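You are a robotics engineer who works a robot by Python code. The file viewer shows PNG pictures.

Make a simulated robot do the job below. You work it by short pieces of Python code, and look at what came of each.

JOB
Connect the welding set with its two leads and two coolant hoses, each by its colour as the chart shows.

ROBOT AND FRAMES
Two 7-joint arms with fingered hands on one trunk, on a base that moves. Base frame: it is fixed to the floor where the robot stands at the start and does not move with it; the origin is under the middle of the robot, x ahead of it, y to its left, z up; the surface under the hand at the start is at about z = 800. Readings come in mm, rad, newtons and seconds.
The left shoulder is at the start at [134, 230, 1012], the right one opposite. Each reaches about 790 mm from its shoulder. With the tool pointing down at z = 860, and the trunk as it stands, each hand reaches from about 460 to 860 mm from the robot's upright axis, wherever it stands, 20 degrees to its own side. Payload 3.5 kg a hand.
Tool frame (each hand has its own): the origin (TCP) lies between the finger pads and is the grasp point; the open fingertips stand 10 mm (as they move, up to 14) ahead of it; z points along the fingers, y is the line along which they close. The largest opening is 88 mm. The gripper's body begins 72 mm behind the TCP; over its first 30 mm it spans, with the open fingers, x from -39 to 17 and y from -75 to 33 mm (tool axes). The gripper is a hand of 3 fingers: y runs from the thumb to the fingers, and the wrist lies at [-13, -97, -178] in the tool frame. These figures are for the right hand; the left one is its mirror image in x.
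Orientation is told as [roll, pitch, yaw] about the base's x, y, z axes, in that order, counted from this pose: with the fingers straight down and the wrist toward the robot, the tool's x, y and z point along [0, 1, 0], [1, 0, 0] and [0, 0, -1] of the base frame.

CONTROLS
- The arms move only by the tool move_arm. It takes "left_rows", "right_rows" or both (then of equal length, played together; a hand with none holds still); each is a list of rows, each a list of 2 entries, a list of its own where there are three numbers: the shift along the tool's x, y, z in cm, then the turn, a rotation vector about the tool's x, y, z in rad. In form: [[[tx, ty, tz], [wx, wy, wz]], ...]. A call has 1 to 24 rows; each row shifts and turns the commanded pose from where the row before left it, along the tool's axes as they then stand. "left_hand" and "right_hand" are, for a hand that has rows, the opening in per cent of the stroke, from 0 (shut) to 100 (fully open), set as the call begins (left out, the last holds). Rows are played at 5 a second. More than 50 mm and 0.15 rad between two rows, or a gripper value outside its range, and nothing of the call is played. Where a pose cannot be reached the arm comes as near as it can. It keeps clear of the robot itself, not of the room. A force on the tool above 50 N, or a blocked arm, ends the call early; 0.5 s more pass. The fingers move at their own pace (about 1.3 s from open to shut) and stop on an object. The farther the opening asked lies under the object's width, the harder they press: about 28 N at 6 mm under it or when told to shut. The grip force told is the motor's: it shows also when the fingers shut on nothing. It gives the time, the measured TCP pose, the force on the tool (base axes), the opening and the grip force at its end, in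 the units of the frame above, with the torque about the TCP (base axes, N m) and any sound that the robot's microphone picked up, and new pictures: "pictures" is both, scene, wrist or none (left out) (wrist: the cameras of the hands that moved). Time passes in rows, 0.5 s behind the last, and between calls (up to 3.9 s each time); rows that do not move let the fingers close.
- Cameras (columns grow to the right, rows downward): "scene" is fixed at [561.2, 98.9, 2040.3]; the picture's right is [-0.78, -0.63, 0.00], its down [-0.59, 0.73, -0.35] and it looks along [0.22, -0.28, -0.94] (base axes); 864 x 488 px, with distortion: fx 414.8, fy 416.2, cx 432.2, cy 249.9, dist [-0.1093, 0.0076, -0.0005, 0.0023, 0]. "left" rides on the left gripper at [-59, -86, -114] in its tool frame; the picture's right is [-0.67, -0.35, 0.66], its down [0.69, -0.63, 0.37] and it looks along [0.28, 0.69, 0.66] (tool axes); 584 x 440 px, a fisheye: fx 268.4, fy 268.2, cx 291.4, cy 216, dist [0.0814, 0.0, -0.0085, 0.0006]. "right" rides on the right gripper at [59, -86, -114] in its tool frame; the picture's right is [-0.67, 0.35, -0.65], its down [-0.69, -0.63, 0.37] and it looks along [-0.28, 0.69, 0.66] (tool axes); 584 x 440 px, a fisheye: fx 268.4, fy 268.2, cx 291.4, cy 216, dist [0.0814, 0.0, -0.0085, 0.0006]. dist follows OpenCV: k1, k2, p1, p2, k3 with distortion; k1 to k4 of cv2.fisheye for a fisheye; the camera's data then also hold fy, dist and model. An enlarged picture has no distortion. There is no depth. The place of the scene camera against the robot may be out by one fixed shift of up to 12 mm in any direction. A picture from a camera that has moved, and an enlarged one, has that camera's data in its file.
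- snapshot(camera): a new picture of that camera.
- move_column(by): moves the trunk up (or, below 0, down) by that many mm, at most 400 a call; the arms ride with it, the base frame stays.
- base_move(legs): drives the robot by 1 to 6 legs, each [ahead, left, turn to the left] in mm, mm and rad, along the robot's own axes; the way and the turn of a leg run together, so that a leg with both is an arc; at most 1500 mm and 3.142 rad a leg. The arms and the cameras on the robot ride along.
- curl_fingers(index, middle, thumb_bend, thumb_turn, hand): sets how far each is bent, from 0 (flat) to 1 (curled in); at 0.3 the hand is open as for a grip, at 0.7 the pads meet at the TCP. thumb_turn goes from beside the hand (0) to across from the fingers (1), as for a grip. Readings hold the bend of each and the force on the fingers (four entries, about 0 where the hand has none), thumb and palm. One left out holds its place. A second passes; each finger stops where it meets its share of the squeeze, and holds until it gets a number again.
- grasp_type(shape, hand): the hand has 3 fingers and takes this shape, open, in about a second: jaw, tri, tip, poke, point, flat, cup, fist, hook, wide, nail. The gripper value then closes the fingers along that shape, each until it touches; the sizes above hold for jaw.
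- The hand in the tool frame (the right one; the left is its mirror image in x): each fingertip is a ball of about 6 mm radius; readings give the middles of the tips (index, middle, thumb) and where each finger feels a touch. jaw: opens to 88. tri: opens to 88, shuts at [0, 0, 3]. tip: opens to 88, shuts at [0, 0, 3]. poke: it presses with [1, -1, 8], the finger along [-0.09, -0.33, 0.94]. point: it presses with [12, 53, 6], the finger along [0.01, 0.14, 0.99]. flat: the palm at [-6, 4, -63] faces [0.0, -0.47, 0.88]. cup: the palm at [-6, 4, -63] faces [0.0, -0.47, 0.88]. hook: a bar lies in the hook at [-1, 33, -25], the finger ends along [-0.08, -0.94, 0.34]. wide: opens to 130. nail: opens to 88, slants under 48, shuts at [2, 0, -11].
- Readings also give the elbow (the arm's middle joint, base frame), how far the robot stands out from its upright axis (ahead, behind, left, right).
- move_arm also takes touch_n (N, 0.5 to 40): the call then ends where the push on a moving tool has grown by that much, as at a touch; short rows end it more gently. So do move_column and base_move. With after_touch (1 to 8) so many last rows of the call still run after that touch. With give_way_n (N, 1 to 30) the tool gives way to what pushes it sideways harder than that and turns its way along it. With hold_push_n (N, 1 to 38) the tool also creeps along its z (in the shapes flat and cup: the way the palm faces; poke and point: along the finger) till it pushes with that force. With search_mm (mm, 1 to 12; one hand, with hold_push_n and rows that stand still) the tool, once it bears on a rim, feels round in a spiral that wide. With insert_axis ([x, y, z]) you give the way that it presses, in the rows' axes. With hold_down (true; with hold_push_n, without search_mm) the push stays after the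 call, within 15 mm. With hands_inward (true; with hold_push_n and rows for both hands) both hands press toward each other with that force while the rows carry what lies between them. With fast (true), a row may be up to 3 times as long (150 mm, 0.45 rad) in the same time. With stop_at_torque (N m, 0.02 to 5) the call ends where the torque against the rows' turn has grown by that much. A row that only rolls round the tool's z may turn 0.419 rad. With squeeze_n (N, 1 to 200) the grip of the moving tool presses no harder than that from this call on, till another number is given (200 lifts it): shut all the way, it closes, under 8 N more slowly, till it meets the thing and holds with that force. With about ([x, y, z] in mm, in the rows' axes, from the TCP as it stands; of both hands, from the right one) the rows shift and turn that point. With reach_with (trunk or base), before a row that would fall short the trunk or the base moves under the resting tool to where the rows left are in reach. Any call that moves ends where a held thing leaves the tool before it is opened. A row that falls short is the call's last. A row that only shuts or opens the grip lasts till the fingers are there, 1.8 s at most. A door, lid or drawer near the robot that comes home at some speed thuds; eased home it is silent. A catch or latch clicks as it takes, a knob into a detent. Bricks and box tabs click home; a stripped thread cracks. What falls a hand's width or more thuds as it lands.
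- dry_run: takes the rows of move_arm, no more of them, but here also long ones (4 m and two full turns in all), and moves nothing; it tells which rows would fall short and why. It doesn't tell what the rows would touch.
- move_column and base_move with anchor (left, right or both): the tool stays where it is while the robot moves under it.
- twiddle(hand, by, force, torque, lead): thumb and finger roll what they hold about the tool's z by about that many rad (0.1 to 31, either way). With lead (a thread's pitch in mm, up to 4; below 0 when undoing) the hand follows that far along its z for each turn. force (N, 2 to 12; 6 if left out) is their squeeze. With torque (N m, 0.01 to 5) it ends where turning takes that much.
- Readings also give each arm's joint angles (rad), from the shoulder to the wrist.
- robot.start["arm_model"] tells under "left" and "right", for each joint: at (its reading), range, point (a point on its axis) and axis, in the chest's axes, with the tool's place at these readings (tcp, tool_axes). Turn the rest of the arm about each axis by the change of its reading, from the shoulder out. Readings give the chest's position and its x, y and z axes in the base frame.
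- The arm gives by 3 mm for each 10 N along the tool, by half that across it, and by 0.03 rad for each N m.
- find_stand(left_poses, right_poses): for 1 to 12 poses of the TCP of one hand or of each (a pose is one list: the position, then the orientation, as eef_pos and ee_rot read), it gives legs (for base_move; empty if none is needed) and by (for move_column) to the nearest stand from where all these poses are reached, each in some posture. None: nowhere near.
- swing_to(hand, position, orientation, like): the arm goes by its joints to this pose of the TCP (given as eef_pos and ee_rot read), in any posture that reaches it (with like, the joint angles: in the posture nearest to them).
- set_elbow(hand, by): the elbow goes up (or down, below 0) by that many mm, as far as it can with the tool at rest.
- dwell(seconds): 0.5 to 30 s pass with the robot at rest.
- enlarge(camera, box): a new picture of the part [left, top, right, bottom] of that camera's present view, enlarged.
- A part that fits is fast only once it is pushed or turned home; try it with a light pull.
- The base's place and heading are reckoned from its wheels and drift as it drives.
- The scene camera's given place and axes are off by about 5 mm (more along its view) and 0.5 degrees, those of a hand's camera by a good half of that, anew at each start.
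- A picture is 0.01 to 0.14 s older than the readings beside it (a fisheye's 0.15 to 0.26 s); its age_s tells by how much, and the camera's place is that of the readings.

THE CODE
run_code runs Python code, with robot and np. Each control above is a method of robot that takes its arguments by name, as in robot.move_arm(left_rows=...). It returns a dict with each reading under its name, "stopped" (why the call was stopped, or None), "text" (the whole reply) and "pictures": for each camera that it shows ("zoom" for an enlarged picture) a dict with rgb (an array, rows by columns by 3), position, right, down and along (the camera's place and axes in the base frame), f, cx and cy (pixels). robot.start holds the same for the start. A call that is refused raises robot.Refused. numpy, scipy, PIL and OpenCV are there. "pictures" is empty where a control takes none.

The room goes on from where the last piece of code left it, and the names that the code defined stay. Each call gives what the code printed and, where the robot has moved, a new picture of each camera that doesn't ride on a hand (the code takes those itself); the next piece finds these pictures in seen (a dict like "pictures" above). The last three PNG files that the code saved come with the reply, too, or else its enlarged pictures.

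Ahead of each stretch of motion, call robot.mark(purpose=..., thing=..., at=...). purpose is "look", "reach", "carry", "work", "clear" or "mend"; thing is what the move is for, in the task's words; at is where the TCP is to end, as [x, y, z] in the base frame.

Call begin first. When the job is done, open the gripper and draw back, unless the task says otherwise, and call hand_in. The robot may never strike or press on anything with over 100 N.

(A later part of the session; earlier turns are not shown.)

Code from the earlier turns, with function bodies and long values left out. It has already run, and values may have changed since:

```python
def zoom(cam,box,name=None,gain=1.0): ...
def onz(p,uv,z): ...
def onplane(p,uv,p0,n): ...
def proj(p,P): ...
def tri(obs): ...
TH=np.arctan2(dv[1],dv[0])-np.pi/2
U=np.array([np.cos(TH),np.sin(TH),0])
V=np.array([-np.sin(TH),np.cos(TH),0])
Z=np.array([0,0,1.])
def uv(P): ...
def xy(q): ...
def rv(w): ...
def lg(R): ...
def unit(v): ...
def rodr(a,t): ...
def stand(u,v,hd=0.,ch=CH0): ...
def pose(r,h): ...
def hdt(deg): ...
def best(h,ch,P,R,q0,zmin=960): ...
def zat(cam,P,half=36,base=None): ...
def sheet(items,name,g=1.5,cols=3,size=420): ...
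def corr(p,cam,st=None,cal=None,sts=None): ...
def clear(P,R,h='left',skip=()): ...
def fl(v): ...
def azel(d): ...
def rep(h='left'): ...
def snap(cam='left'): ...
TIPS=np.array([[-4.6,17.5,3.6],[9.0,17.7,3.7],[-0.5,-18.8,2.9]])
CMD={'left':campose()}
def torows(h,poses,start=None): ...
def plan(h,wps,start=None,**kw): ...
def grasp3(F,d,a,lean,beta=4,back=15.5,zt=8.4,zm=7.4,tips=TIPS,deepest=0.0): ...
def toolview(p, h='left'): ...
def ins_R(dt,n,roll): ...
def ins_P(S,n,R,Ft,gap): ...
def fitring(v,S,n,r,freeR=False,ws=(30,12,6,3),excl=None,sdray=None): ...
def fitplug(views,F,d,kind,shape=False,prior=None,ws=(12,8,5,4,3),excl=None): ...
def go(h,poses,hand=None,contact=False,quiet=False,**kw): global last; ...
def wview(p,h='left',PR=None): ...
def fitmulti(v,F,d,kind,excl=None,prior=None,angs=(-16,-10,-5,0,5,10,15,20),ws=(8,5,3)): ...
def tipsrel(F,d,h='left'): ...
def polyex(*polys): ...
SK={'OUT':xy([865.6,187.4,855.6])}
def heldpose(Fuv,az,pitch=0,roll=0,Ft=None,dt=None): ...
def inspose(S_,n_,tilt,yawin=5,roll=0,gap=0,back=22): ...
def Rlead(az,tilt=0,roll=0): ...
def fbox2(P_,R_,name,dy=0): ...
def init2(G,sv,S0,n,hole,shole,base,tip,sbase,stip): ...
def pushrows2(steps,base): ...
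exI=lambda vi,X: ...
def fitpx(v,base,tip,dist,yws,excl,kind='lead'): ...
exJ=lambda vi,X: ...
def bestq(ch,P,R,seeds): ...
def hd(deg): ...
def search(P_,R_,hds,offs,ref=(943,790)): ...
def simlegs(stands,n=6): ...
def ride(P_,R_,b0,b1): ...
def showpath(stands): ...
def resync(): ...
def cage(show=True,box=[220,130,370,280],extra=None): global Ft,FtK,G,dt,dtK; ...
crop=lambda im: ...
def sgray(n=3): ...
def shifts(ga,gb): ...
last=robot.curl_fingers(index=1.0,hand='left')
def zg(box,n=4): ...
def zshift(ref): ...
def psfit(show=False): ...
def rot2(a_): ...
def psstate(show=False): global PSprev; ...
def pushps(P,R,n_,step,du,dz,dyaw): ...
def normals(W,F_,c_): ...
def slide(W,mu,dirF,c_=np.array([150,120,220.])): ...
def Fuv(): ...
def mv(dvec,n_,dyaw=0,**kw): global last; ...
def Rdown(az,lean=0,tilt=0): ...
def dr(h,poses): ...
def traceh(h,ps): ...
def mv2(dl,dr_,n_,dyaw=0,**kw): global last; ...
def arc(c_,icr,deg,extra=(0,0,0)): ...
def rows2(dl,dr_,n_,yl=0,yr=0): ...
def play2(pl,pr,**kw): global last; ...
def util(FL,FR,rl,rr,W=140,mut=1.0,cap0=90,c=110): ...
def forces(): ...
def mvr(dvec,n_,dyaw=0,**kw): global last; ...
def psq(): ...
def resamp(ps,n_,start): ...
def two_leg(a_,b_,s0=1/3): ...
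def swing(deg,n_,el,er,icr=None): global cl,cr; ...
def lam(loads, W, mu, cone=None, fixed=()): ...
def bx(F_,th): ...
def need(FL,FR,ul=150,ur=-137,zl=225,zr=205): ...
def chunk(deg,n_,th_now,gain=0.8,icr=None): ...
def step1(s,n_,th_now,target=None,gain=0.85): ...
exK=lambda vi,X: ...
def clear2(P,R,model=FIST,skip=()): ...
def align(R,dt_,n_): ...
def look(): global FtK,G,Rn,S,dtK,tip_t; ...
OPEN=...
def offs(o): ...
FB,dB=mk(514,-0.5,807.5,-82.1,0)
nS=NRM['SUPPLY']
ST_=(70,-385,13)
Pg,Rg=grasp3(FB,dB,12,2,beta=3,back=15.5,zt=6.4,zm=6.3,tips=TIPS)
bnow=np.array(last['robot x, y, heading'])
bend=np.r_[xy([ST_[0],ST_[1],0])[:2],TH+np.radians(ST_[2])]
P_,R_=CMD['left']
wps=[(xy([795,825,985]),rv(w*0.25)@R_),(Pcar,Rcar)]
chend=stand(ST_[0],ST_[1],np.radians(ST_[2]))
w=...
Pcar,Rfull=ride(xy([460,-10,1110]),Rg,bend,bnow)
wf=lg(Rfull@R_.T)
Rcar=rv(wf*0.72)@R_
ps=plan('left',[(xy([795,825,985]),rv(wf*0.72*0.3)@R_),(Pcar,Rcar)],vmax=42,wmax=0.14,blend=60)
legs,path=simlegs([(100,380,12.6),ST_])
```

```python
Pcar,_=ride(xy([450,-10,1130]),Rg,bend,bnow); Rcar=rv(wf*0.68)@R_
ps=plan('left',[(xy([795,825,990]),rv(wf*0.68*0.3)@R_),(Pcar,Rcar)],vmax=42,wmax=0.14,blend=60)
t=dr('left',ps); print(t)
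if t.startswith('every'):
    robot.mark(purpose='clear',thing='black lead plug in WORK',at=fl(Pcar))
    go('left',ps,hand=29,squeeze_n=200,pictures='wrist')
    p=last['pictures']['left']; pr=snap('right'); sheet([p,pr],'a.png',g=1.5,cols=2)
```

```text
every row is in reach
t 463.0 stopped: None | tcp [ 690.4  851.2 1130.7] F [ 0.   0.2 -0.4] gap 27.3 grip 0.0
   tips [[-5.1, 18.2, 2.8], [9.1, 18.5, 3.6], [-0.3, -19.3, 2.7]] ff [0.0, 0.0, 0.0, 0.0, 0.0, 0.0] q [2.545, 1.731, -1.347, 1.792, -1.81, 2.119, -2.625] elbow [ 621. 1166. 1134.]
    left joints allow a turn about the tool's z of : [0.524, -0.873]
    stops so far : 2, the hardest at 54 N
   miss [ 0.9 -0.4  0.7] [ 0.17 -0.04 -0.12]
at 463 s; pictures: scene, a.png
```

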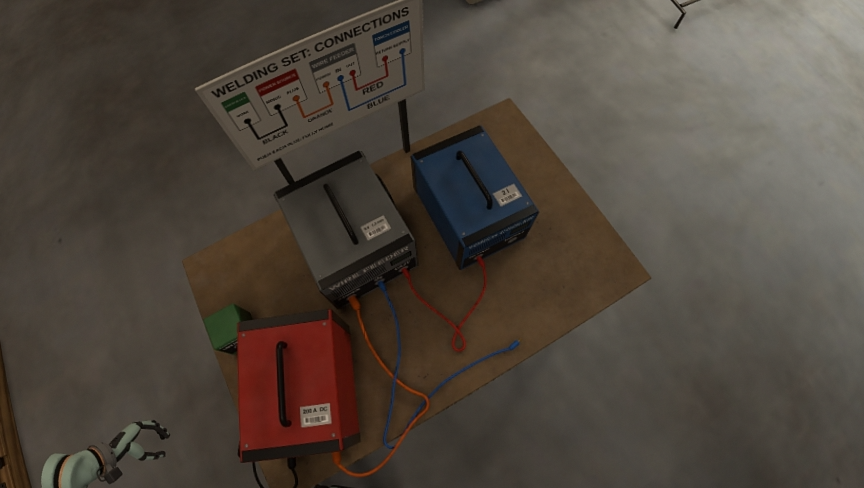

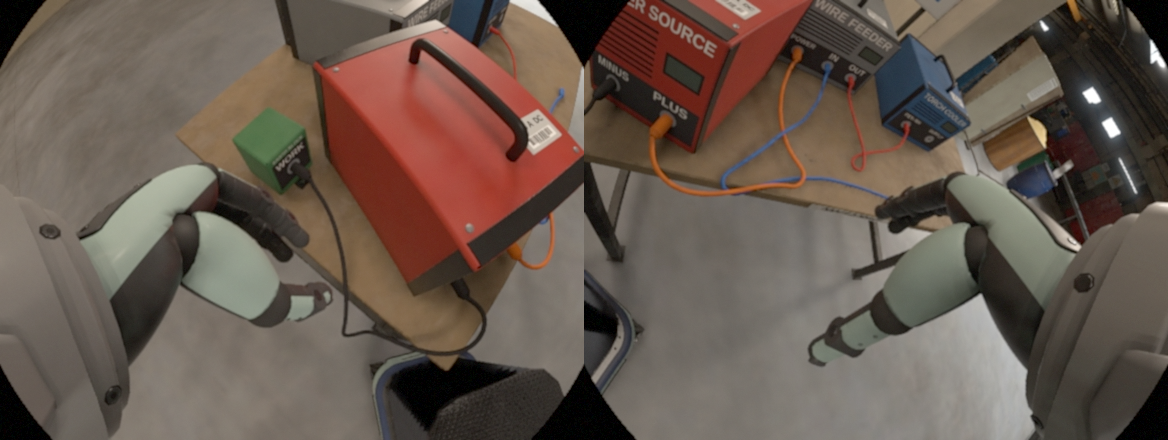

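```python
za=zoom('left',[265,145,335,205]); zb2=zoom('right',[0,55,70,125]); zc2=zoom('right',[45,90,115,160]); zd=zoom('left',[330,250,560,440])
sheet([za,zb2,zc2],'a.png',g=1.7,cols=3); sheet([zd],'b.png',g=1.7)
```

```text
at 463 s; pictures: a.png, b.png
```

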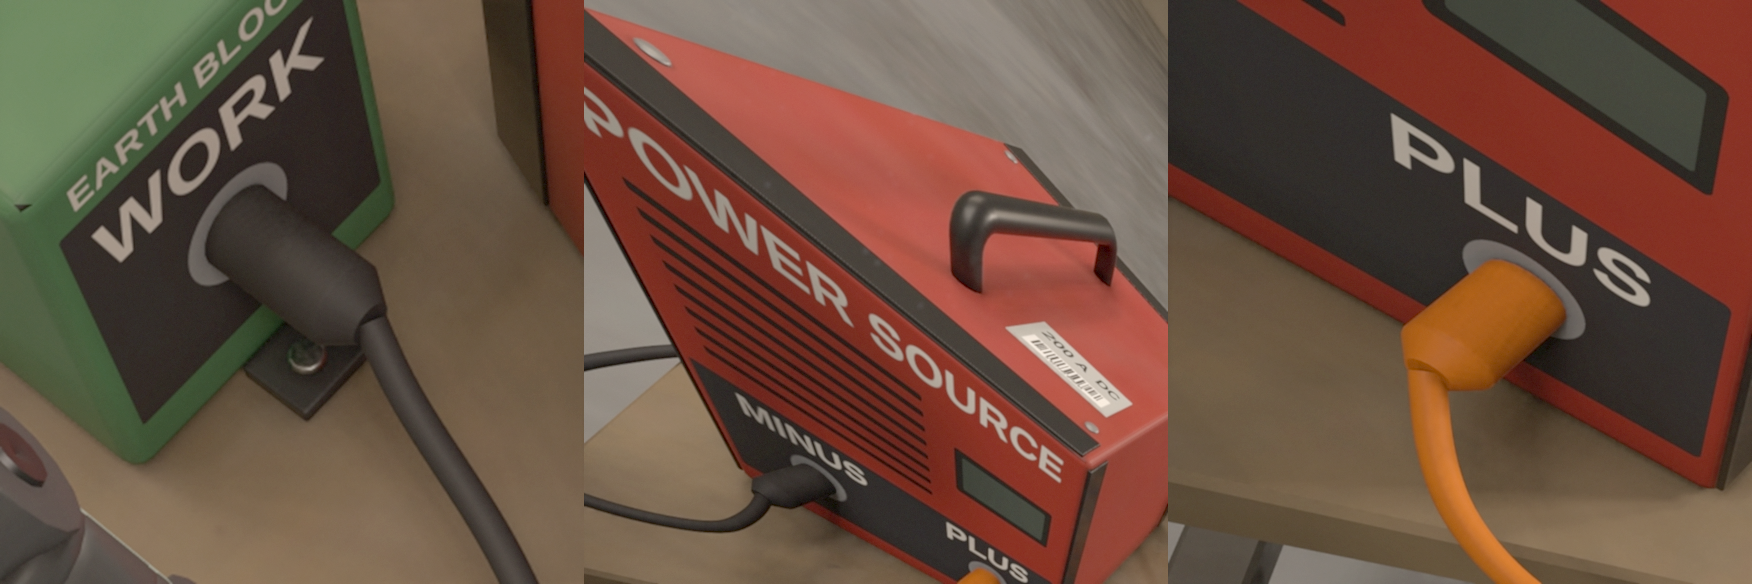

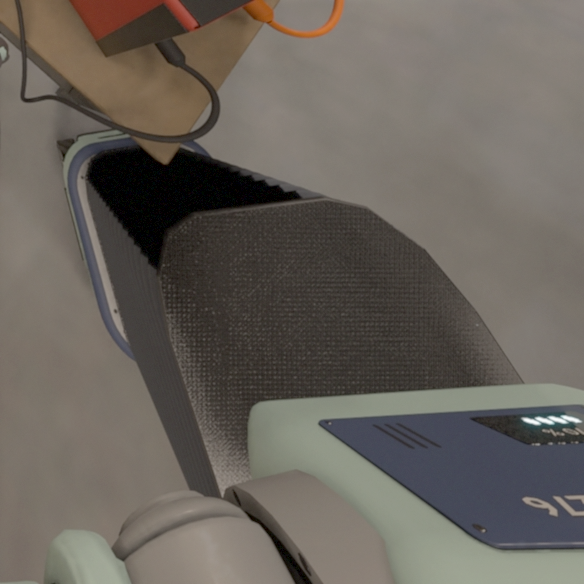

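```python
legs,path=simlegs([(100,380,12.6),ST_])
robot.mark(purpose='reach',thing='free plug of the blue coolant hose',at=fl(Pg))
last=robot.base_move(legs=legs); print(last['stopped'],last['t']); resync(); rep('left')
p=snap('left'); pr=snap('right'); sheet([p,pr],'a.png',g=1.5,cols=2)
print(uv(pose(last,'right')[0]))
```

```text
None 470.1
base [  62. -369.] 12.2
t 470.1 stopped: None | tcp [ 448.6   -0.1 1131. ] F [ 0.6  0.9 -0.6] gap 27.3 grip 0.0
   tips [[-5.1, 18.2, 2.8], [9.1, 18.5, 3.6], [-0.3, -19.3, 2.7]] ff [0.0, 0.1, 0.0, 0.0, 0.0, 0.1] q [2.543, 1.733, -1.347, 1.794, -1.808, 2.117, -2.621] elbow [ 169.  160. 1137.]
    stops so far : 2, the hardest at 54 N
[ 465.483 -614.031 1121.9  ]
at 470 s; pictures: scene, a.png
```

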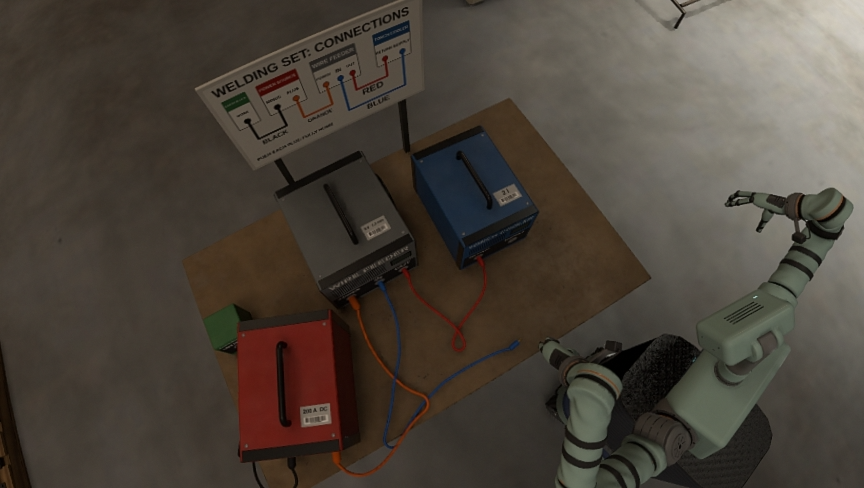

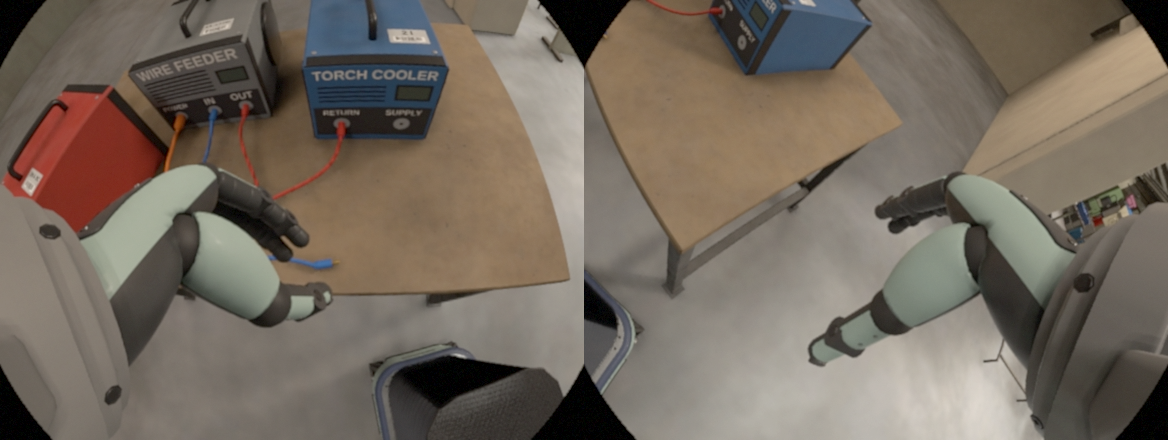

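```python
zl=zoom('left',[298,235,358,295]); zS=zoom('left',[372,93,432,153]); zR=zoom('right',[127,12,187,72]); zC=zoom('left',[300,20,460,160])
sheet([zl,zS,zR],'a.png',g=1.5,cols=3); sheet([zC],'b.png',g=1.5)
```

```text
at 470 s; pictures: a.png, b.png
```

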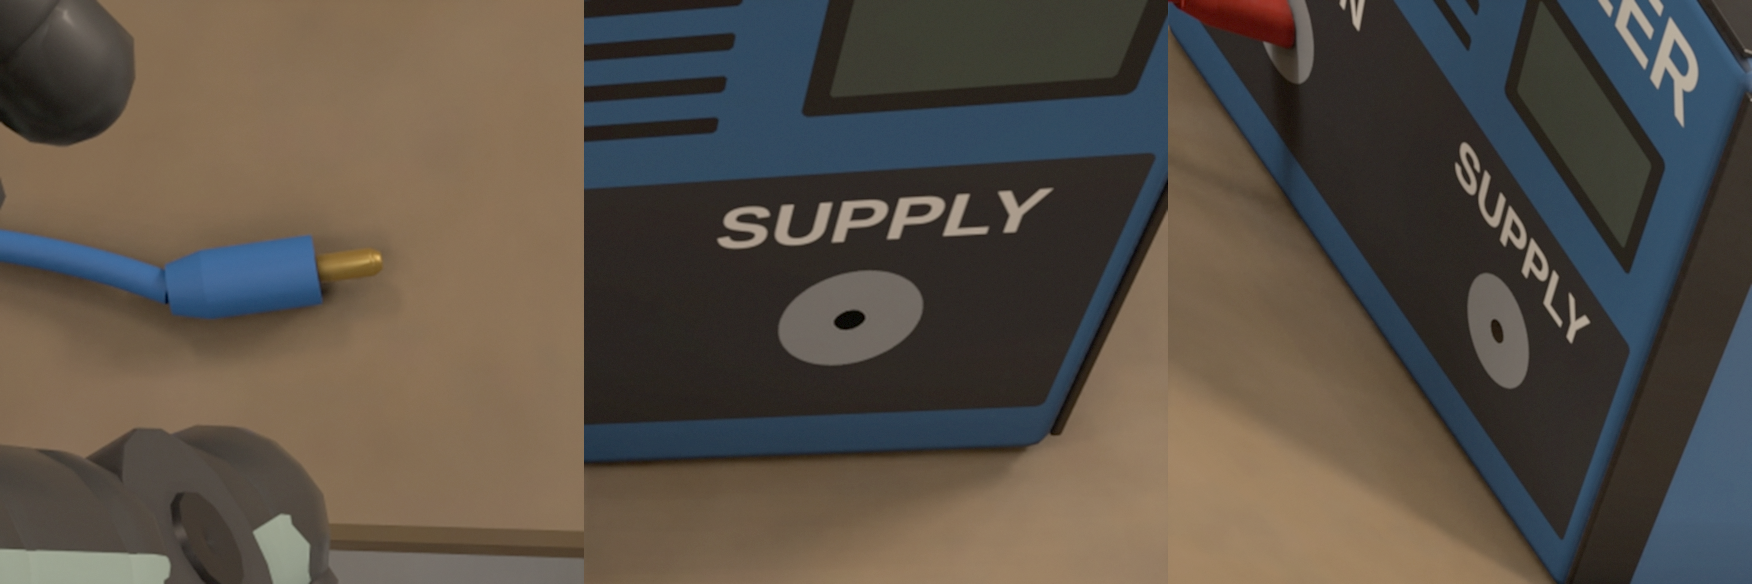

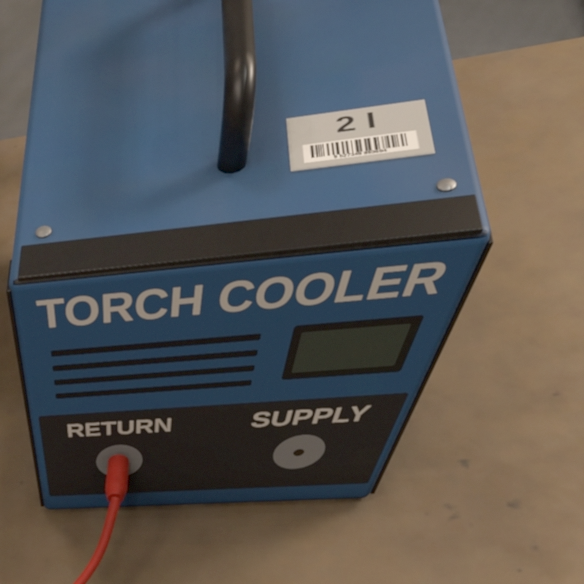

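```python
vl=wview(zl); vS=wview(zS); vR=corr(zR,'right'); vC=wview(zC)
X,er=tri([(vS,(849-584,320)),(vR,(1497-1168,331))]); print('tri',uv(X).round(1),er)
X2=onz(vS,(849-584,320),854.5); print('onz',uv(X2).round(1), uv(onz(vR,(1497-1168,331),854.5)).round(1))
Sx,im1,e=fitring(vS,X2,nS,16.35,ws=(12,6,3,3)); print('ring',uv(Sx).round(1),e)
# panel's lower and upper edges give its direction
a=onz(vC,(50,508),800); b=onz(vC,(365,497),800); print('foot',uv(a).round(1),uv(b).round(1),azel(unit(np.cross(a-b,Z))))
a=onz(vC,(119,459),854.5); b=onz(vC,(299,452),854.5); print('sockets',uv(a).round(1),uv(b).round(1),azel(unit(np.cross(a-b,Z))))
a=onz(vS,(0,423),812); b=onz(vS,(456,406),812); print('panel edge',uv(a).round(1),uv(b).round(1),azel(unit(np.cross(a-b,Z))))
for px in [(1059-584,434),(1165-584,215)]: print('right trim',uv(onplane(vS,px,X2,nS)).round(1))
for px in [(373,492),(492,243),(488,230)]: print('right trim C',uv(onplane(vC,px,X2,nS)).round(1))
F0=onz(vl,(317,270),807.4); d0=unit(onz(vl,(383,262),807.4)-F0)
F,d,_,ims,e=fitplug([vl],F0,d0,'hose',ws=(10,6,4,3),prior=lambda F_,d_:np.array([(F_[2]-807.4)/0.1,d_[2]/0.005])); print(uv(F).round(1),azel(d),e)
sheet([im1,ims[0]],'a.png',g=1.5,cols=2)
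```

```text
tri [ 785.4 -150.7  853.6] [0.6, 0.6]
onz [ 783.8 -150.3  854.5] [ 785.3 -151.3  854.5]
ring [ 784.  -150.3  854.7] 0.09193078255314106
foot [798.9  24.4 800. ] [ 784.2 -207.1  800. ] (-3.6, 0.0)
sockets [793.4 -30.4 854.5] [ 784.3 -150.7  854.5] (-4.3, 0.0)
panel edge [794.2 -92.6 812. ] [ 786.8 -205.4  812. ] (-3.7, 0.0)
right trim [ 780.9 -210.3  807.7]
right trim [ 780.8 -211.2  882.5]
right trim C [ 780.9 -209.4  809.2]
right trim C [ 780.8 -211.2  993.9]
right trim C [ 781.1 -206.7 1000.9]
[519.3  -2.  807.4] (-81.8, 0.1) 0.016744578392710693
at 470 s; pictures: a.png
```

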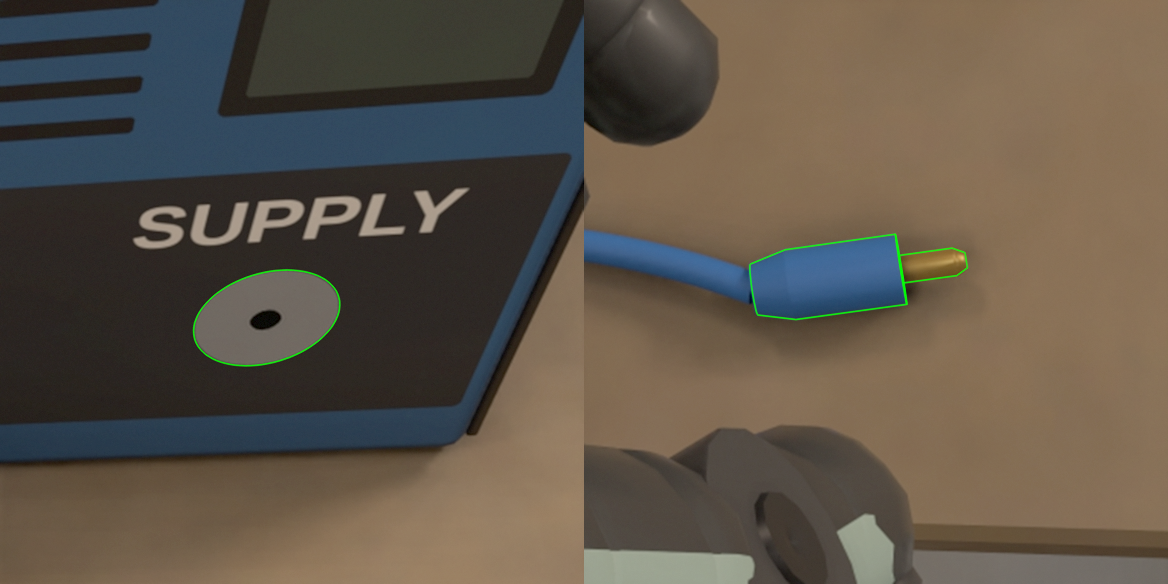

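```python
S=xy([784.3,-150.5,854.5]); n=hdt(-3.7); l=np.cross(Z,n); FB,dB=F,unit(d*[1,1,0])
Pg,Rg=grasp3(FB,dB,12,3,beta=3,back=15.5,zt=6.4,zm=6.3,tips=TIPS)
PINCH=[((-5,13,3),6),((9,13,3),6),((0,-13,3),6),((-7,26,-25),8),((10,26,-25),8),((0,28,-62),20),((0,-32,-22),10),((0,-38,-55),14),((5,-10,-80),22),((12,-55,-100),30),((13,-75,-137),36),((13,-97,-178),48),((-61,-91,-119),14),((-65,-101,-129),14),((-35,-72,-108),7),((-48,-81,-113),8)]
def ccl(P,R,model=PINCH,top=3):
    o=[]
    for i,(c,r) in enumerate(model):
        e=P+R@np.array(c,float)-S; w=np.array([e@n,e@l,e[2]+S[2]]); o.append((round(float(np.linalg.norm(np.maximum(0,np.maximum(np.array([0,-61.5,800])-w,w-np.array([300,186,1002]))))-r),1),i))
    return sorted(o)[:top]
for tl in (12,6,0,-5):
    for roll in (0,6,10,14):
        Pi,Ri=inspose(S,n,tl,3,roll,0,15.5); print(tl,roll,ccl(Pi,Ri,top=4))
P_,R_=CMD['left']
ps=plan('left',[(Pg+Z*70,Rg),(Pg+Z*26,Rg)],vmax=42,wmax=0.14,blend=60); print(len(ps),traceh('left',ps)); print(dr('left',ps+[(Pg,Rg)]))
```

```text
depth 3.5 tip z [9.2 6.3 7.2] rel [[-9.3, 17.1, 1.8], [-22.6, 18.2, -1.1], [-15.4, -18.8, -0.2]]
12 0 [(3.7, 0), (4.9, 3), (6.6, 14), (7.3, 5)]
12 6 [(3.7, 0), (4.9, 3), (7.3, 5), (10.0, 2)]
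12 10 [(3.7, 0), (4.9, 3), (7.3, 5), (10.0, 2)]
12 14 [(3.7, 0), (4.9, 3), (7.3, 5), (10.0, 2)]
6 0 [(0.7, 5), (2.0, 3), (3.7, 0), (4.6, 14)]
6 6 [(0.7, 5), (2.0, 3), (3.7, 0), (7.5, 8)]
6 10 [(0.7, 5), (2.0, 3), (3.7, 0), (7.5, 8)]
6 14 [(0.7, 5), (2.0, 3), (3.7, 0), (7.5, 8)]
0 0 [(-6.0, 5), (-1.2, 10), (-1.0, 8), (-0.9, 3)]
0 6 [(-6.0, 5), (-1.0, 8), (-0.9, 3), (0.5, 9)]
0 10 [(-6.0, 5), (-1.0, 8), (-0.9, 3), (1.9, 9)]
0 14 [(-6.0, 5), (-1.0, 8), (-0.9, 3), (3.5, 7)]
-5 0 [(-11.7, 10), (-11.5, 5), (-8.6, 9), (-8.1, 8)]
-5 6 [(-11.5, 5), (-8.2, 9), (-8.1, 8), (-3.2, 3)]
-5 10 [(-11.5, 5), (-8.1, 8), (-6.2, 9), (-3.2, 3)]
-5 14 [(-11.5, 5), (-8.1, 8), (-3.2, 3), (-3.0, 9)]
9 ([0.39, 0.42, 0.43, 0.42, 0.39, 0.35, 0.33, 0.31, 0.31], array([ 0.641,  1.482, -0.13 ,  2.205, -2.263,  1.282, -2.663]), array([161., 194., 956.]))
every row is in reach
at 470 s; pictures: scene
```

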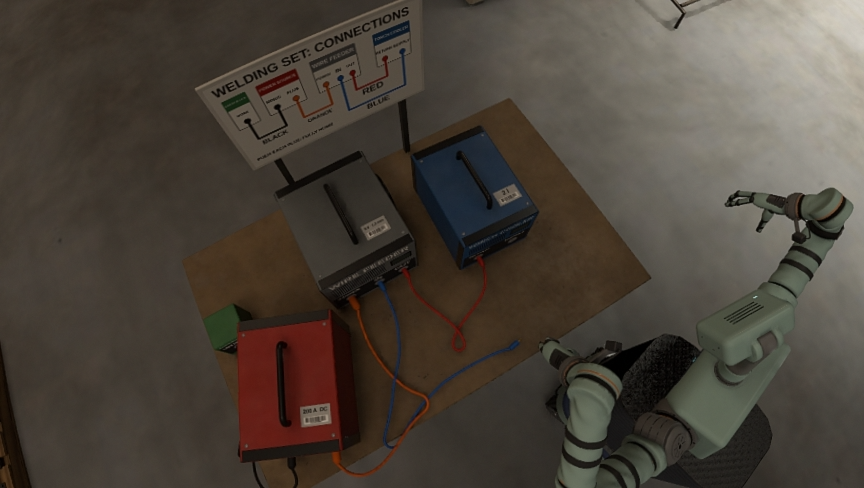

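```python
Pg,Rg=grasp3(FB,dB,14,4,beta=3,back=15.5,zt=6.4,zm=6.3,tips=TIPS)
ps=plan('left',[(Pg+Z*70,Rg),(Pg+Z*24,Rg)],vmax=42,wmax=0.14,blend=60)
robot.mark(purpose='reach',thing='free plug of the blue coolant hose',at=fl(Pg))
go('left',ps)
G1=zoom('left',[245,205,385,345]); w=snap('left'); sheet([G1,w],'a.png',1.6,cols=2)
```

```text
depth 3.5 tip z [9.7 6.4 6.9] rel [[-9.3, 17.1, 2.3], [-22.4, 18.2, -1.0], [-15.3, -18.8, -0.5]]
t 472.4 stopped: None | tcp [517.   13.  833.4] F [-0.6 -0.6  0.2] gap 27.4 grip 0.0
   tips [[-5.1, 18.2, 2.8], [9.1, 18.5, 3.6], [0.3, -20.3, 2.3]] ff [0.1, 0.0, 0.0, 0.1, 0.1, 0.0] q [1.819, 1.845, -1.595, 2.257, -2.068, 0.702, -2.316] elbow [ 151.  182. 1076.]
    left joints allow a turn about the tool's z of : [0.175, -5.76]
    stops so far : 2, the hardest at 54 N
   miss [ 0.6  0.2 -1.6] [-0.26  0.06 -0.19]
at 472 s; pictures: scene, a.png
```

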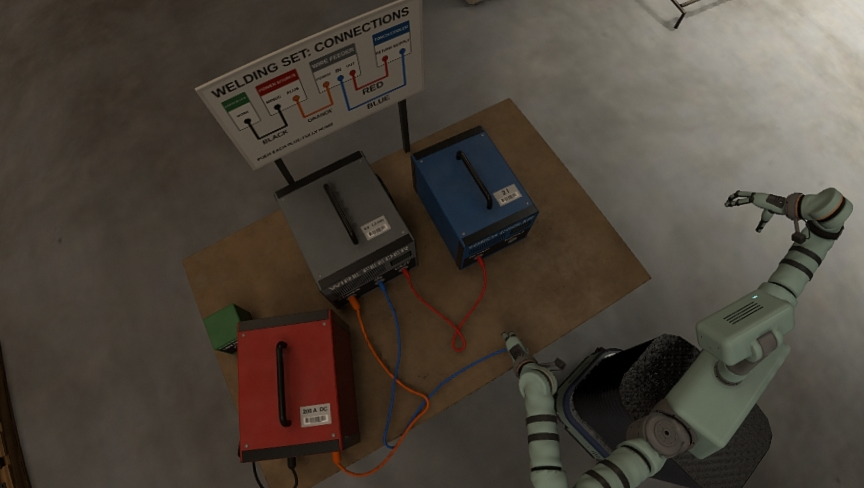

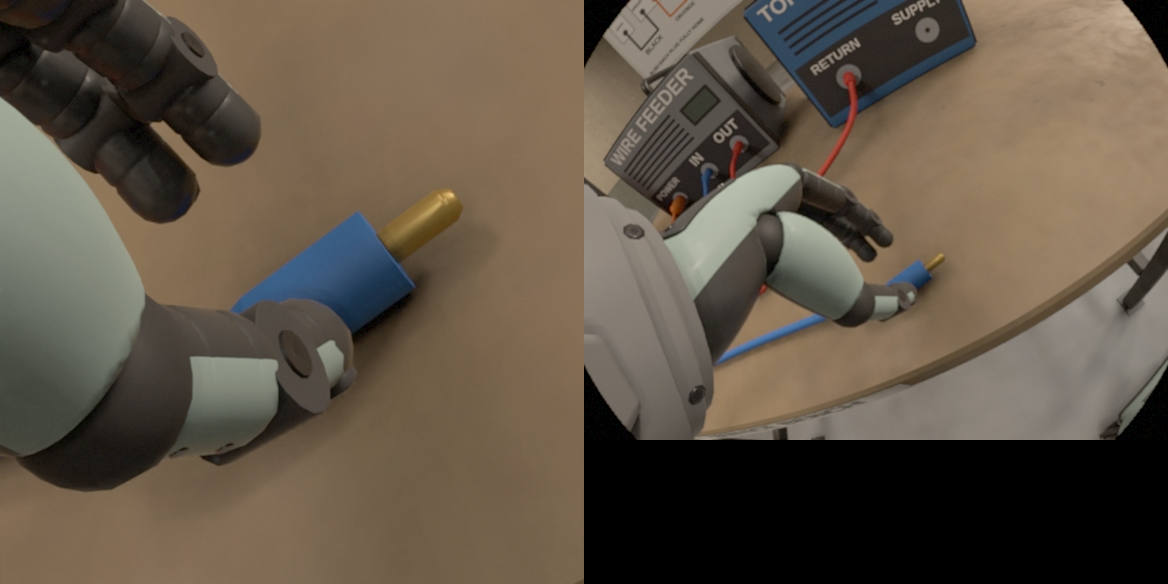

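```python
v=wview(G1); exG=polyex([(0,100),(145,295),(235,312),(265,300),(325,302),(352,335),(358,385),(250,584),(0,584)])
F1,d1,_,ims,e=fitplug([v],FB,dB,'hose',excl=exG,ws=(20,12,8,5,3),prior=lambda F_,d_:np.array([(F_[2]-807.4)/0.1,d_[2]/0.005])); print('on table',uv(F1).round(1),azel(d1),e)
F2,d2,_,ims2,e=fitplug([v],F1,d1,'hose',excl=exG,ws=(5,3),prior=lambda F_,d_:np.array([d_[2]/0.005])); print('by size',uv(F2).round(1),azel(d2),e)
zS2=zat('left',S,half=25); vS2=wview(zS2); Sx,im1,e=fitring(vS2,S,n,16.35,ws=(25,12,6,3,3)); print('ring',uv(Sx).round(1),e)
print(tri([(vS,proj(vS,xy([784.,-150.3,854.7]))[0]),(vS2,proj(vS2,Sx)[0])]))
X,er=tri([(vl,proj(vl,F)[0]),(v,proj(v,F1)[0])]); print('two views',uv(X).round(1),er)
sheet([ims[0],ims2[0],im1],'a.png',1.6,cols=3)
```

```text
on table [519.2  -2.3 807.4] (-81.6, 0.0) 0.040376124238455886
by size [519.3  -2.3 807.1] (-81.5, -0.0) 0.02610834335324417
ring [ 787.6 -151.   853.6] 0.026925536856437025
(array([ 676.339, -424.536,  854.457]), [0.3, 0.3])
two views [519.4  -2.2 807. ] [0.1, 0.1]
at 472 s; pictures: a.png
```

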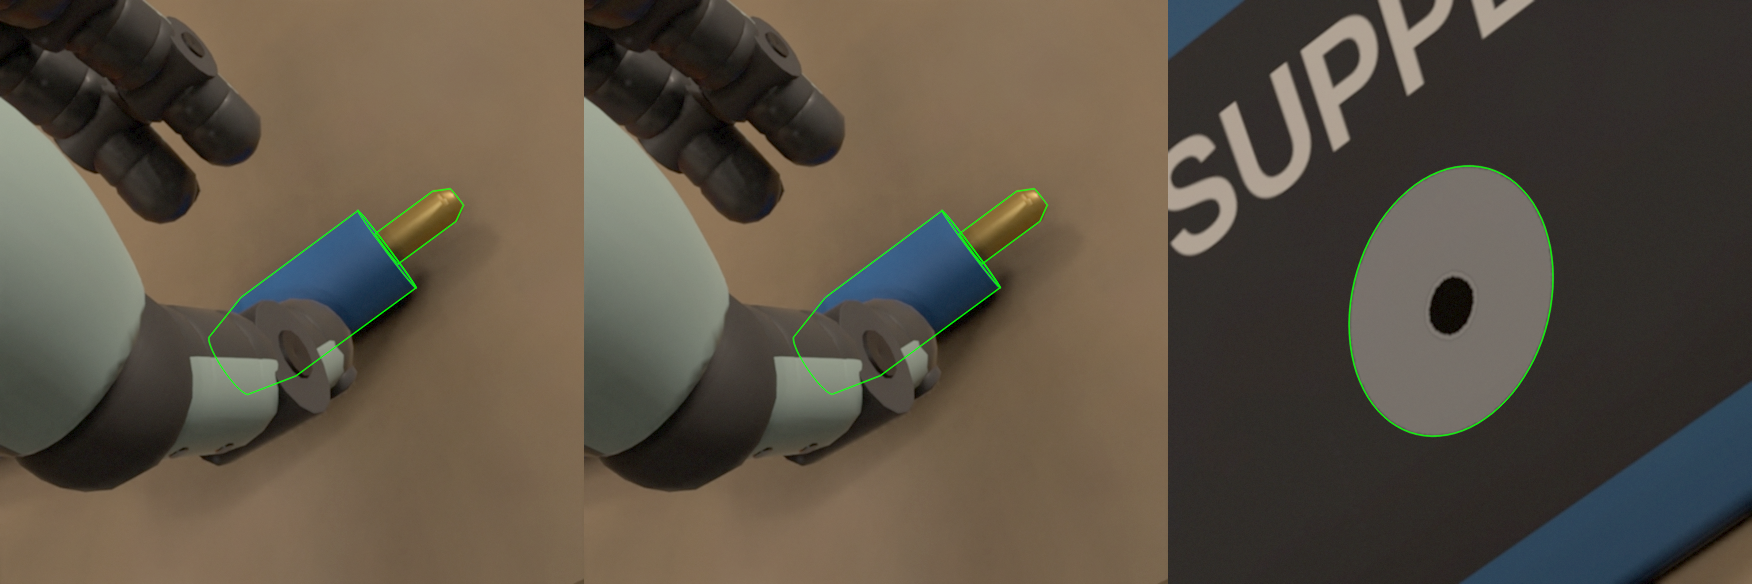

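```python
S=xy([784.3,-150.3,854.4]); FB=xy([519.3,-2.2,807.1]); dB=hdt(-81.6)
Pg,Rg=grasp3(FB,dB,14,4,beta=3,back=15.7,zt=6.0,zm=5.75,tips=TIPS)
ps=plan('left',[(Pg+Z*10,Rg),(Pg+Z*2,Rg)],vmax=7,blend=5)+[(Pg+Z*1.0,Rg),(Pg,Rg)]
print([round(uv(a)[2],1) for a,b in ps]); t=dr('left',ps); print(t)
go('left',ps,touch_n=2.5,contact=True); print(tipsrel(FB,dB), last.get('left_touch'))
G1=zoom('left',[240,200,360,320]); sheet([G1],'a.png',1.6)
if np.linalg.norm(CMD['left'][0]-Pg)<2.5:
    P_,R_=CMD['left']; up_=0.5 if (last['stopped'] or last['left_wrist_force'][2]>1.5) else 0.
    go('left',[(P_+Z*up_,R_)]*2,hand=0,squeeze_n=7,contact=True); print(tipsrel(FB,dB), last.get('left_touch'))
    G2=zoom('left',[240,200,360,320]); sheet([G1,G2],'a.png',1.6,cols=2)
```

```text
depth 3.2 tip z [9.1 5.8 6.3] rel [[-9.5, 17.1, 2.0], [-22.6, 18.2, -1.3], [-15.5, -18.8, -0.8]]
[np.float64(829.4), np.float64(823.0), np.float64(816.5), np.float64(812.3), np.float64(811.3), np.float64(810.3)]
every row is in reach
t 474.0 stopped: None | tcp [517.1  14.  812.3] F [-0.4 -0.1  0.5] gap 27.7 grip 0.0
   tips [[-5.1, 18.2, 2.8], [9.1, 18.5, 3.6], [0.3, -20.3, 2.3]] ff [0.0, 0.0, 0.0, 0.1, 0.8, 0.1] q [1.763, 1.819, -1.611, 2.255, -2.173, 0.658, -2.215] elbow [ 160.  183. 1072.]
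    left_touch : [None, None, [4.6, -20.4, 8.6]]
    left joints allow a turn about the tool's z of : [0.175, -5.76]
    stops so far : 2, the hardest at 54 N
   miss [-0.3  1.1  1.5] [-0.3   0.13  0.16]
[[-9.1, 17.7, 3.0], [-22.7, 19.0, -1.2], [-16.5, -20.3, -0.5]] [None, None, [4.6, -20.4, 8.6]]
t 475.1 stopped: None | tcp [516.9  13.8 812.7] F [0.6 0.6 2.7] gap 13.2 grip 5.1
   tips [[-5.2, 11.0, 2.5], [8.7, 9.9, 3.2], [0.2, -14.6, 1.5]] ff [0.2, 2.4, 0.0, 0.0, 0.4, 0.0] q [1.763, 1.82, -1.609, 2.257, -2.176, 0.658, -2.211] elbow [ 160.  183. 1072.]
    left_mean force : [0.34, 0.07, 1.39]
    left_touch : [None, [12.0, 7.0, 8.1], [0.0, -8.3, 2.9]]
    right_mean force : [0.31, 0.18, -0.02]
    left joints allow a turn about the tool's z of : [0.175, -5.76]
    stops so far : 2, the hardest at 54 N
   miss [-0.4  0.8  1.8] [-0.31  0.08  0.16]
[[-9.5, 10.5, 2.8], [-22.8, 10.4, -1.3], [-16.3, -14.7, 0.7]] [None, [12.0, 7.0, 8.1], [0.0, -8.3, 2.9]]
at 475 s; pictures: scene, a.png
```

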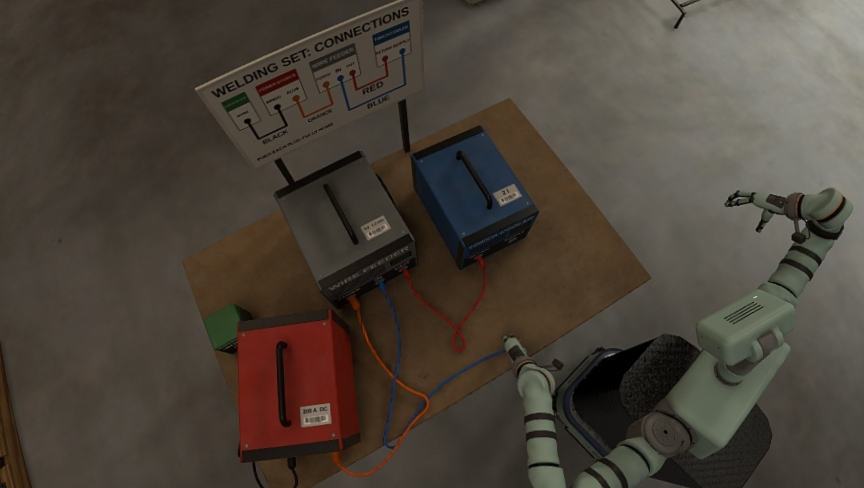

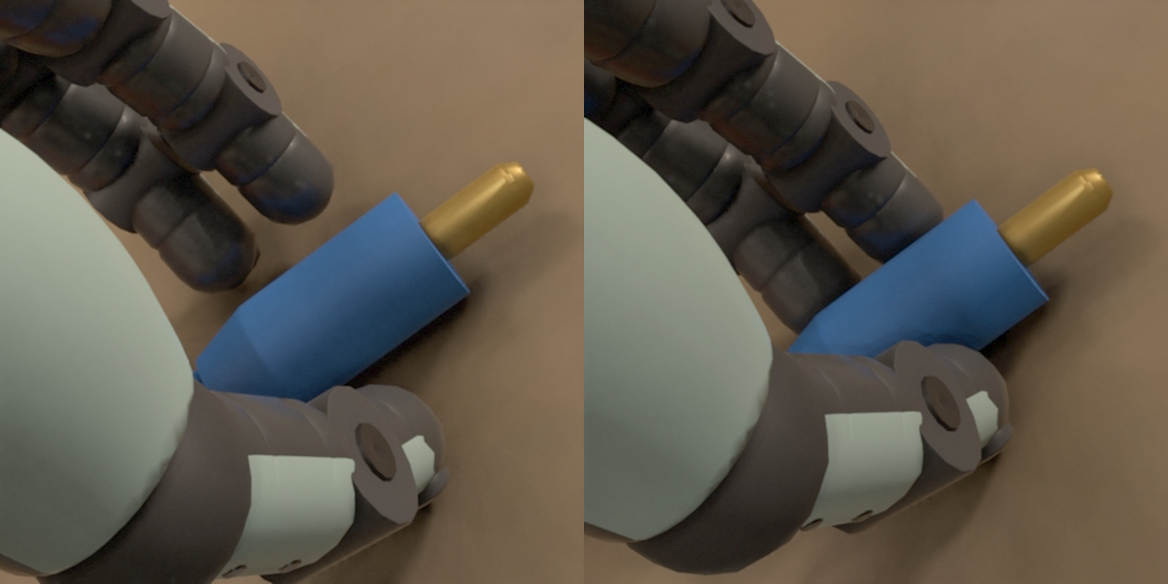

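```python
G2=zoom('left',[240,200,360,320]); vt=toolview(G2); P_,R_=CMD['left']
exP=polyex([(0,120),(185,345),(215,355),(300,352),(320,338),(385,342),(425,380),(430,450),(300,584),(0,584)])
Ft0,dt0=R_.T@(FB-V*0-U*1.5-P_),R_.T@dB
Ft,dt,im=fitmulti(vt,Ft0,dt0,'hose',excl=exP,angs=(-12,-9,-6,-3,0,3,6)); print(Ft.round(1),dt.round(3),'tilt',np.degrees(np.arctan2(dt[2],-dt[0])).round(1),'yaw',np.degrees(np.arcsin(dt[1])).round(1)); print(uv(P_+R_@Ft).round(1),azel(R_@dt))
F1,d1,_,ims,e=fitplug([wview(G2)],P_+R_@Ft,unit((R_@dt)*[1,1,0]),'hose',excl=exP,ws=(8,5,3),prior=lambda F_,d_:np.array([d_[2]/0.005])); print(uv(F1).round(1),azel(d1),e)
sheet([im,ims[0]],'a.png',1.6,cols=2)
```

```text
scores [(-12, 158, 0.03), (-9, 164, 0.05), (-6, 182, 0.04), (-3, 189, 0.05), (0, 191, 0.04), (3, 239, 0.05), (6, 222, 0.08)]
[-15.1  -1.    7.6] [-0.969  0.041  0.245] tilt 14.2 yaw 2.4
[517.6  -3.2 806.5] (-82.2, -0.0)
[517.6  -3.2 806.5] (-82.3, -0.0) 0.06285139508661734
at 475 s; pictures: a.png
```

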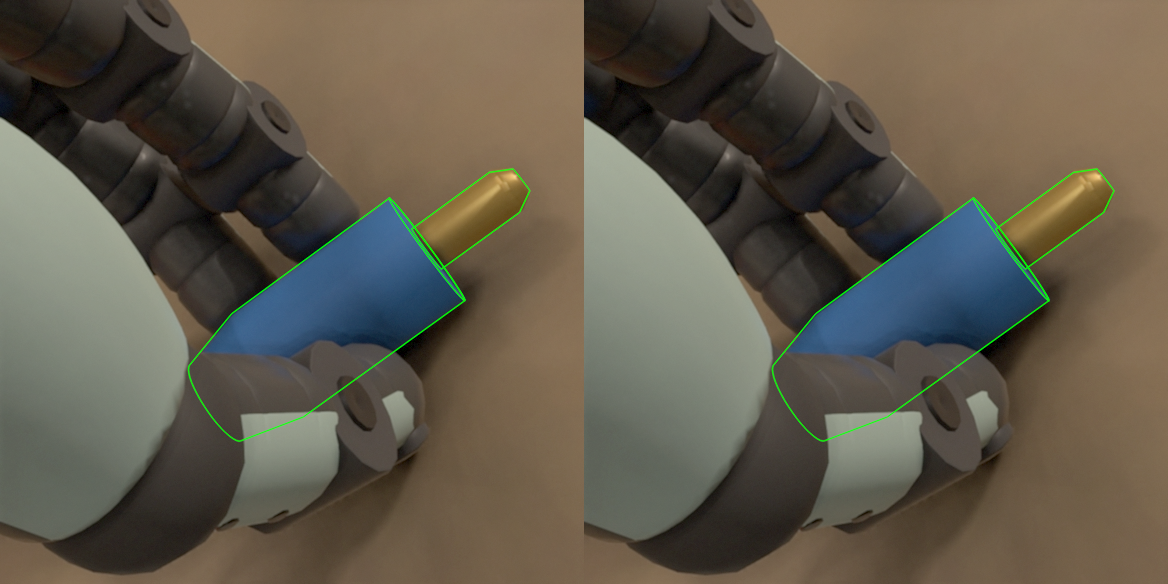

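```python
P_,R_=CMD['left']; print(uv(P_+R_@Ft).round(1),np.degrees(lg(heldpose(uv(P_+R_@Ft),-82.2,0,4)[1]@R_.T)).round(1))
Rn=ins_R(dt,n,5); Pn=ins_P(S,n,Rn,Ft,40)
wps=[(P_+Z*14+dB*4,R_),heldpose([545,-140,830],-77,0,4),heldpose([603,-252,838],-52,0,4),heldpose([680,-190,850],-14,0,5),(Pn,Rn)]
ps=[(P_+Z*0.6,R_)]+plan('left',wps,vmax=42,wmax=0.14,blend=45,start=(P_+Z*0.6,R_))
print(len(ps)); 
for a,b in ps: print(uv(a+b@Ft).round(0),azel(b@dt),ccl(a,b,top=1),round(np.linalg.norm(uv(a+b@(Ft-32*dt))[:2]-[520,310])))
print(dr('left',ps)); print(traceh('left',ps+[(Pn+n*48,Rn)]))
vv=wview(snap('left'),PR=(Pn,Rn)); print(proj(vv,[S,Pn+Rn@Ft,Pn+Rn@(Ft+14*dt),Pn+Rn@(Ft-24*dt)]).round(0), 'cam to panel',(S-vv['position'])@n)
```

```text
[517.6  -3.2 806.5] [-0.  0.  0.]
16
[518.  -3. 807.] (-82.2, -0.0) [(236.5, 5)] 282
[520. -15. 818.] (-81.9, -0.0) [(233.7, 5)] 293
[527. -52. 824.] (-80.5, -0.0) [(224.8, 5)] 330
[535. -91. 826.] (-78.9, -0.0) [(215.4, 5)] 369
[ 543. -129.  829.] (-77.2, -0.0) [(205.9, 5)] 408
[ 558. -165.  832.] (-71.5, 0.0) [(192.7, 5)] 445
[ 575. -199.  834.] (-63.9, 0.0) [(178.0, 5)] 482
[ 593. -233.  837.] (-56.4, -0.0) [(163.6, 5)] 519
[ 610. -247.  839.] (-48.8, -0.0) [(151.5, 5)] 537
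[ 625. -235.  841.] (-41.2, -0.1) [(141.4, 3)] 530
[ 641. -223.  844.] (-33.7, -0.1) [(130.6, 3)] 523
[ 656. -210.  846.] (-26.1, -0.1) [(120.0, 3)] 517
[ 671. -198.  849.] (-18.5, -0.0) [(109.7, 3)] 512
[ 694. -181.  851.] (-11.8, -0.0) [(90.3, 0)] 505
[ 728. -158.  853.] (-6.3, 0.0) [(58.6, 12)] 497
[ 744. -148.  854.] (-3.7, 0.0) [(36.4, 12)] 495
every row is in reach
([0.3, 0.29, 0.23, 0.19, 0.17, 0.19, 0.28, 0.39, 0.49, 0.51, 0.52, 0.56, 0.58, 0.6, 0.58, 0.59, 0.55], array([ 2.175,  0.233, -1.939,  0.589, -2.234,  1.834, -1.612]), array([ 446., -141., 1048.]))
[[386. 210.]
 [329. 253.]
 [350. 238.]
 [295. 278.]] cam to panel 31.833750932392352
at 475 s; pictures: scene
```

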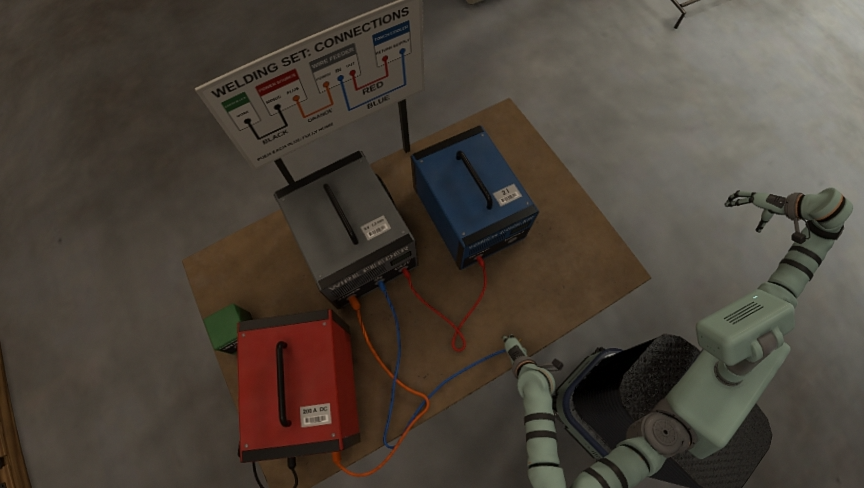

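```python
Pn=ins_P(S,n,Rn,Ft,36)
wps=[(P_+Z*14+dB*4,R_),heldpose([545,-140,830],-77,0,4),heldpose([603,-252,838],-52,0,4),heldpose([680,-190,850],-14,0,5),(Pn,Rn)]
ps=[(P_+Z*0.6,R_)]*2+plan('left',wps,vmax=42,wmax=0.14,blend=55,start=(P_+Z*0.6,R_))
print(dr('left',ps+[(Pn+n*46,Rn)]))
robot.mark(purpose='carry',thing='blue hose plug to the cooler SUPPLY socket',at=fl(Pn+n*36))
go('left',ps,hand=0,squeeze_n=7)
G=zoom('left',[270,165,410,305]); sv=zat('scene',SK['SUPPLY']-n*20,10); w=snap('left')
sheet([G,sv],'a.png',1.8,cols=2); sheet([w],'w.png',1.5)
```

```text
every row is in reach
t 479.6 stopped: None | tcp [ 732.8 -146.   858.5] F [-0.2  1.5 -0.3] gap 11.8 grip 4.6
   tips [[-5.1, 9.8, 3.5], [9.0, 10.5, 3.0], [-0.7, -13.0, 2.3]] ff [2.5, 1.7, 0.0, 0.0, 3.9, 0.0] q [2.21, 0.478, -1.799, 1.101, -2.447, 1.993, -1.435] elbow [ 441.  -75. 1077.]
    left_touch : [[-5.3, 6.0, 4.2], [8.7, 7.0, 4.4], [-0.6, -8.3, 3.4]]
    left joints allow a turn about the tool's z of : [1.92, -0.524]
    stops so far : 2, the hardest at 54 N
   miss [0.9 0.4 0.4] [ 0.06 -0.24 -0.04]
at 483 s; pictures: scene, a.png, w.png
```

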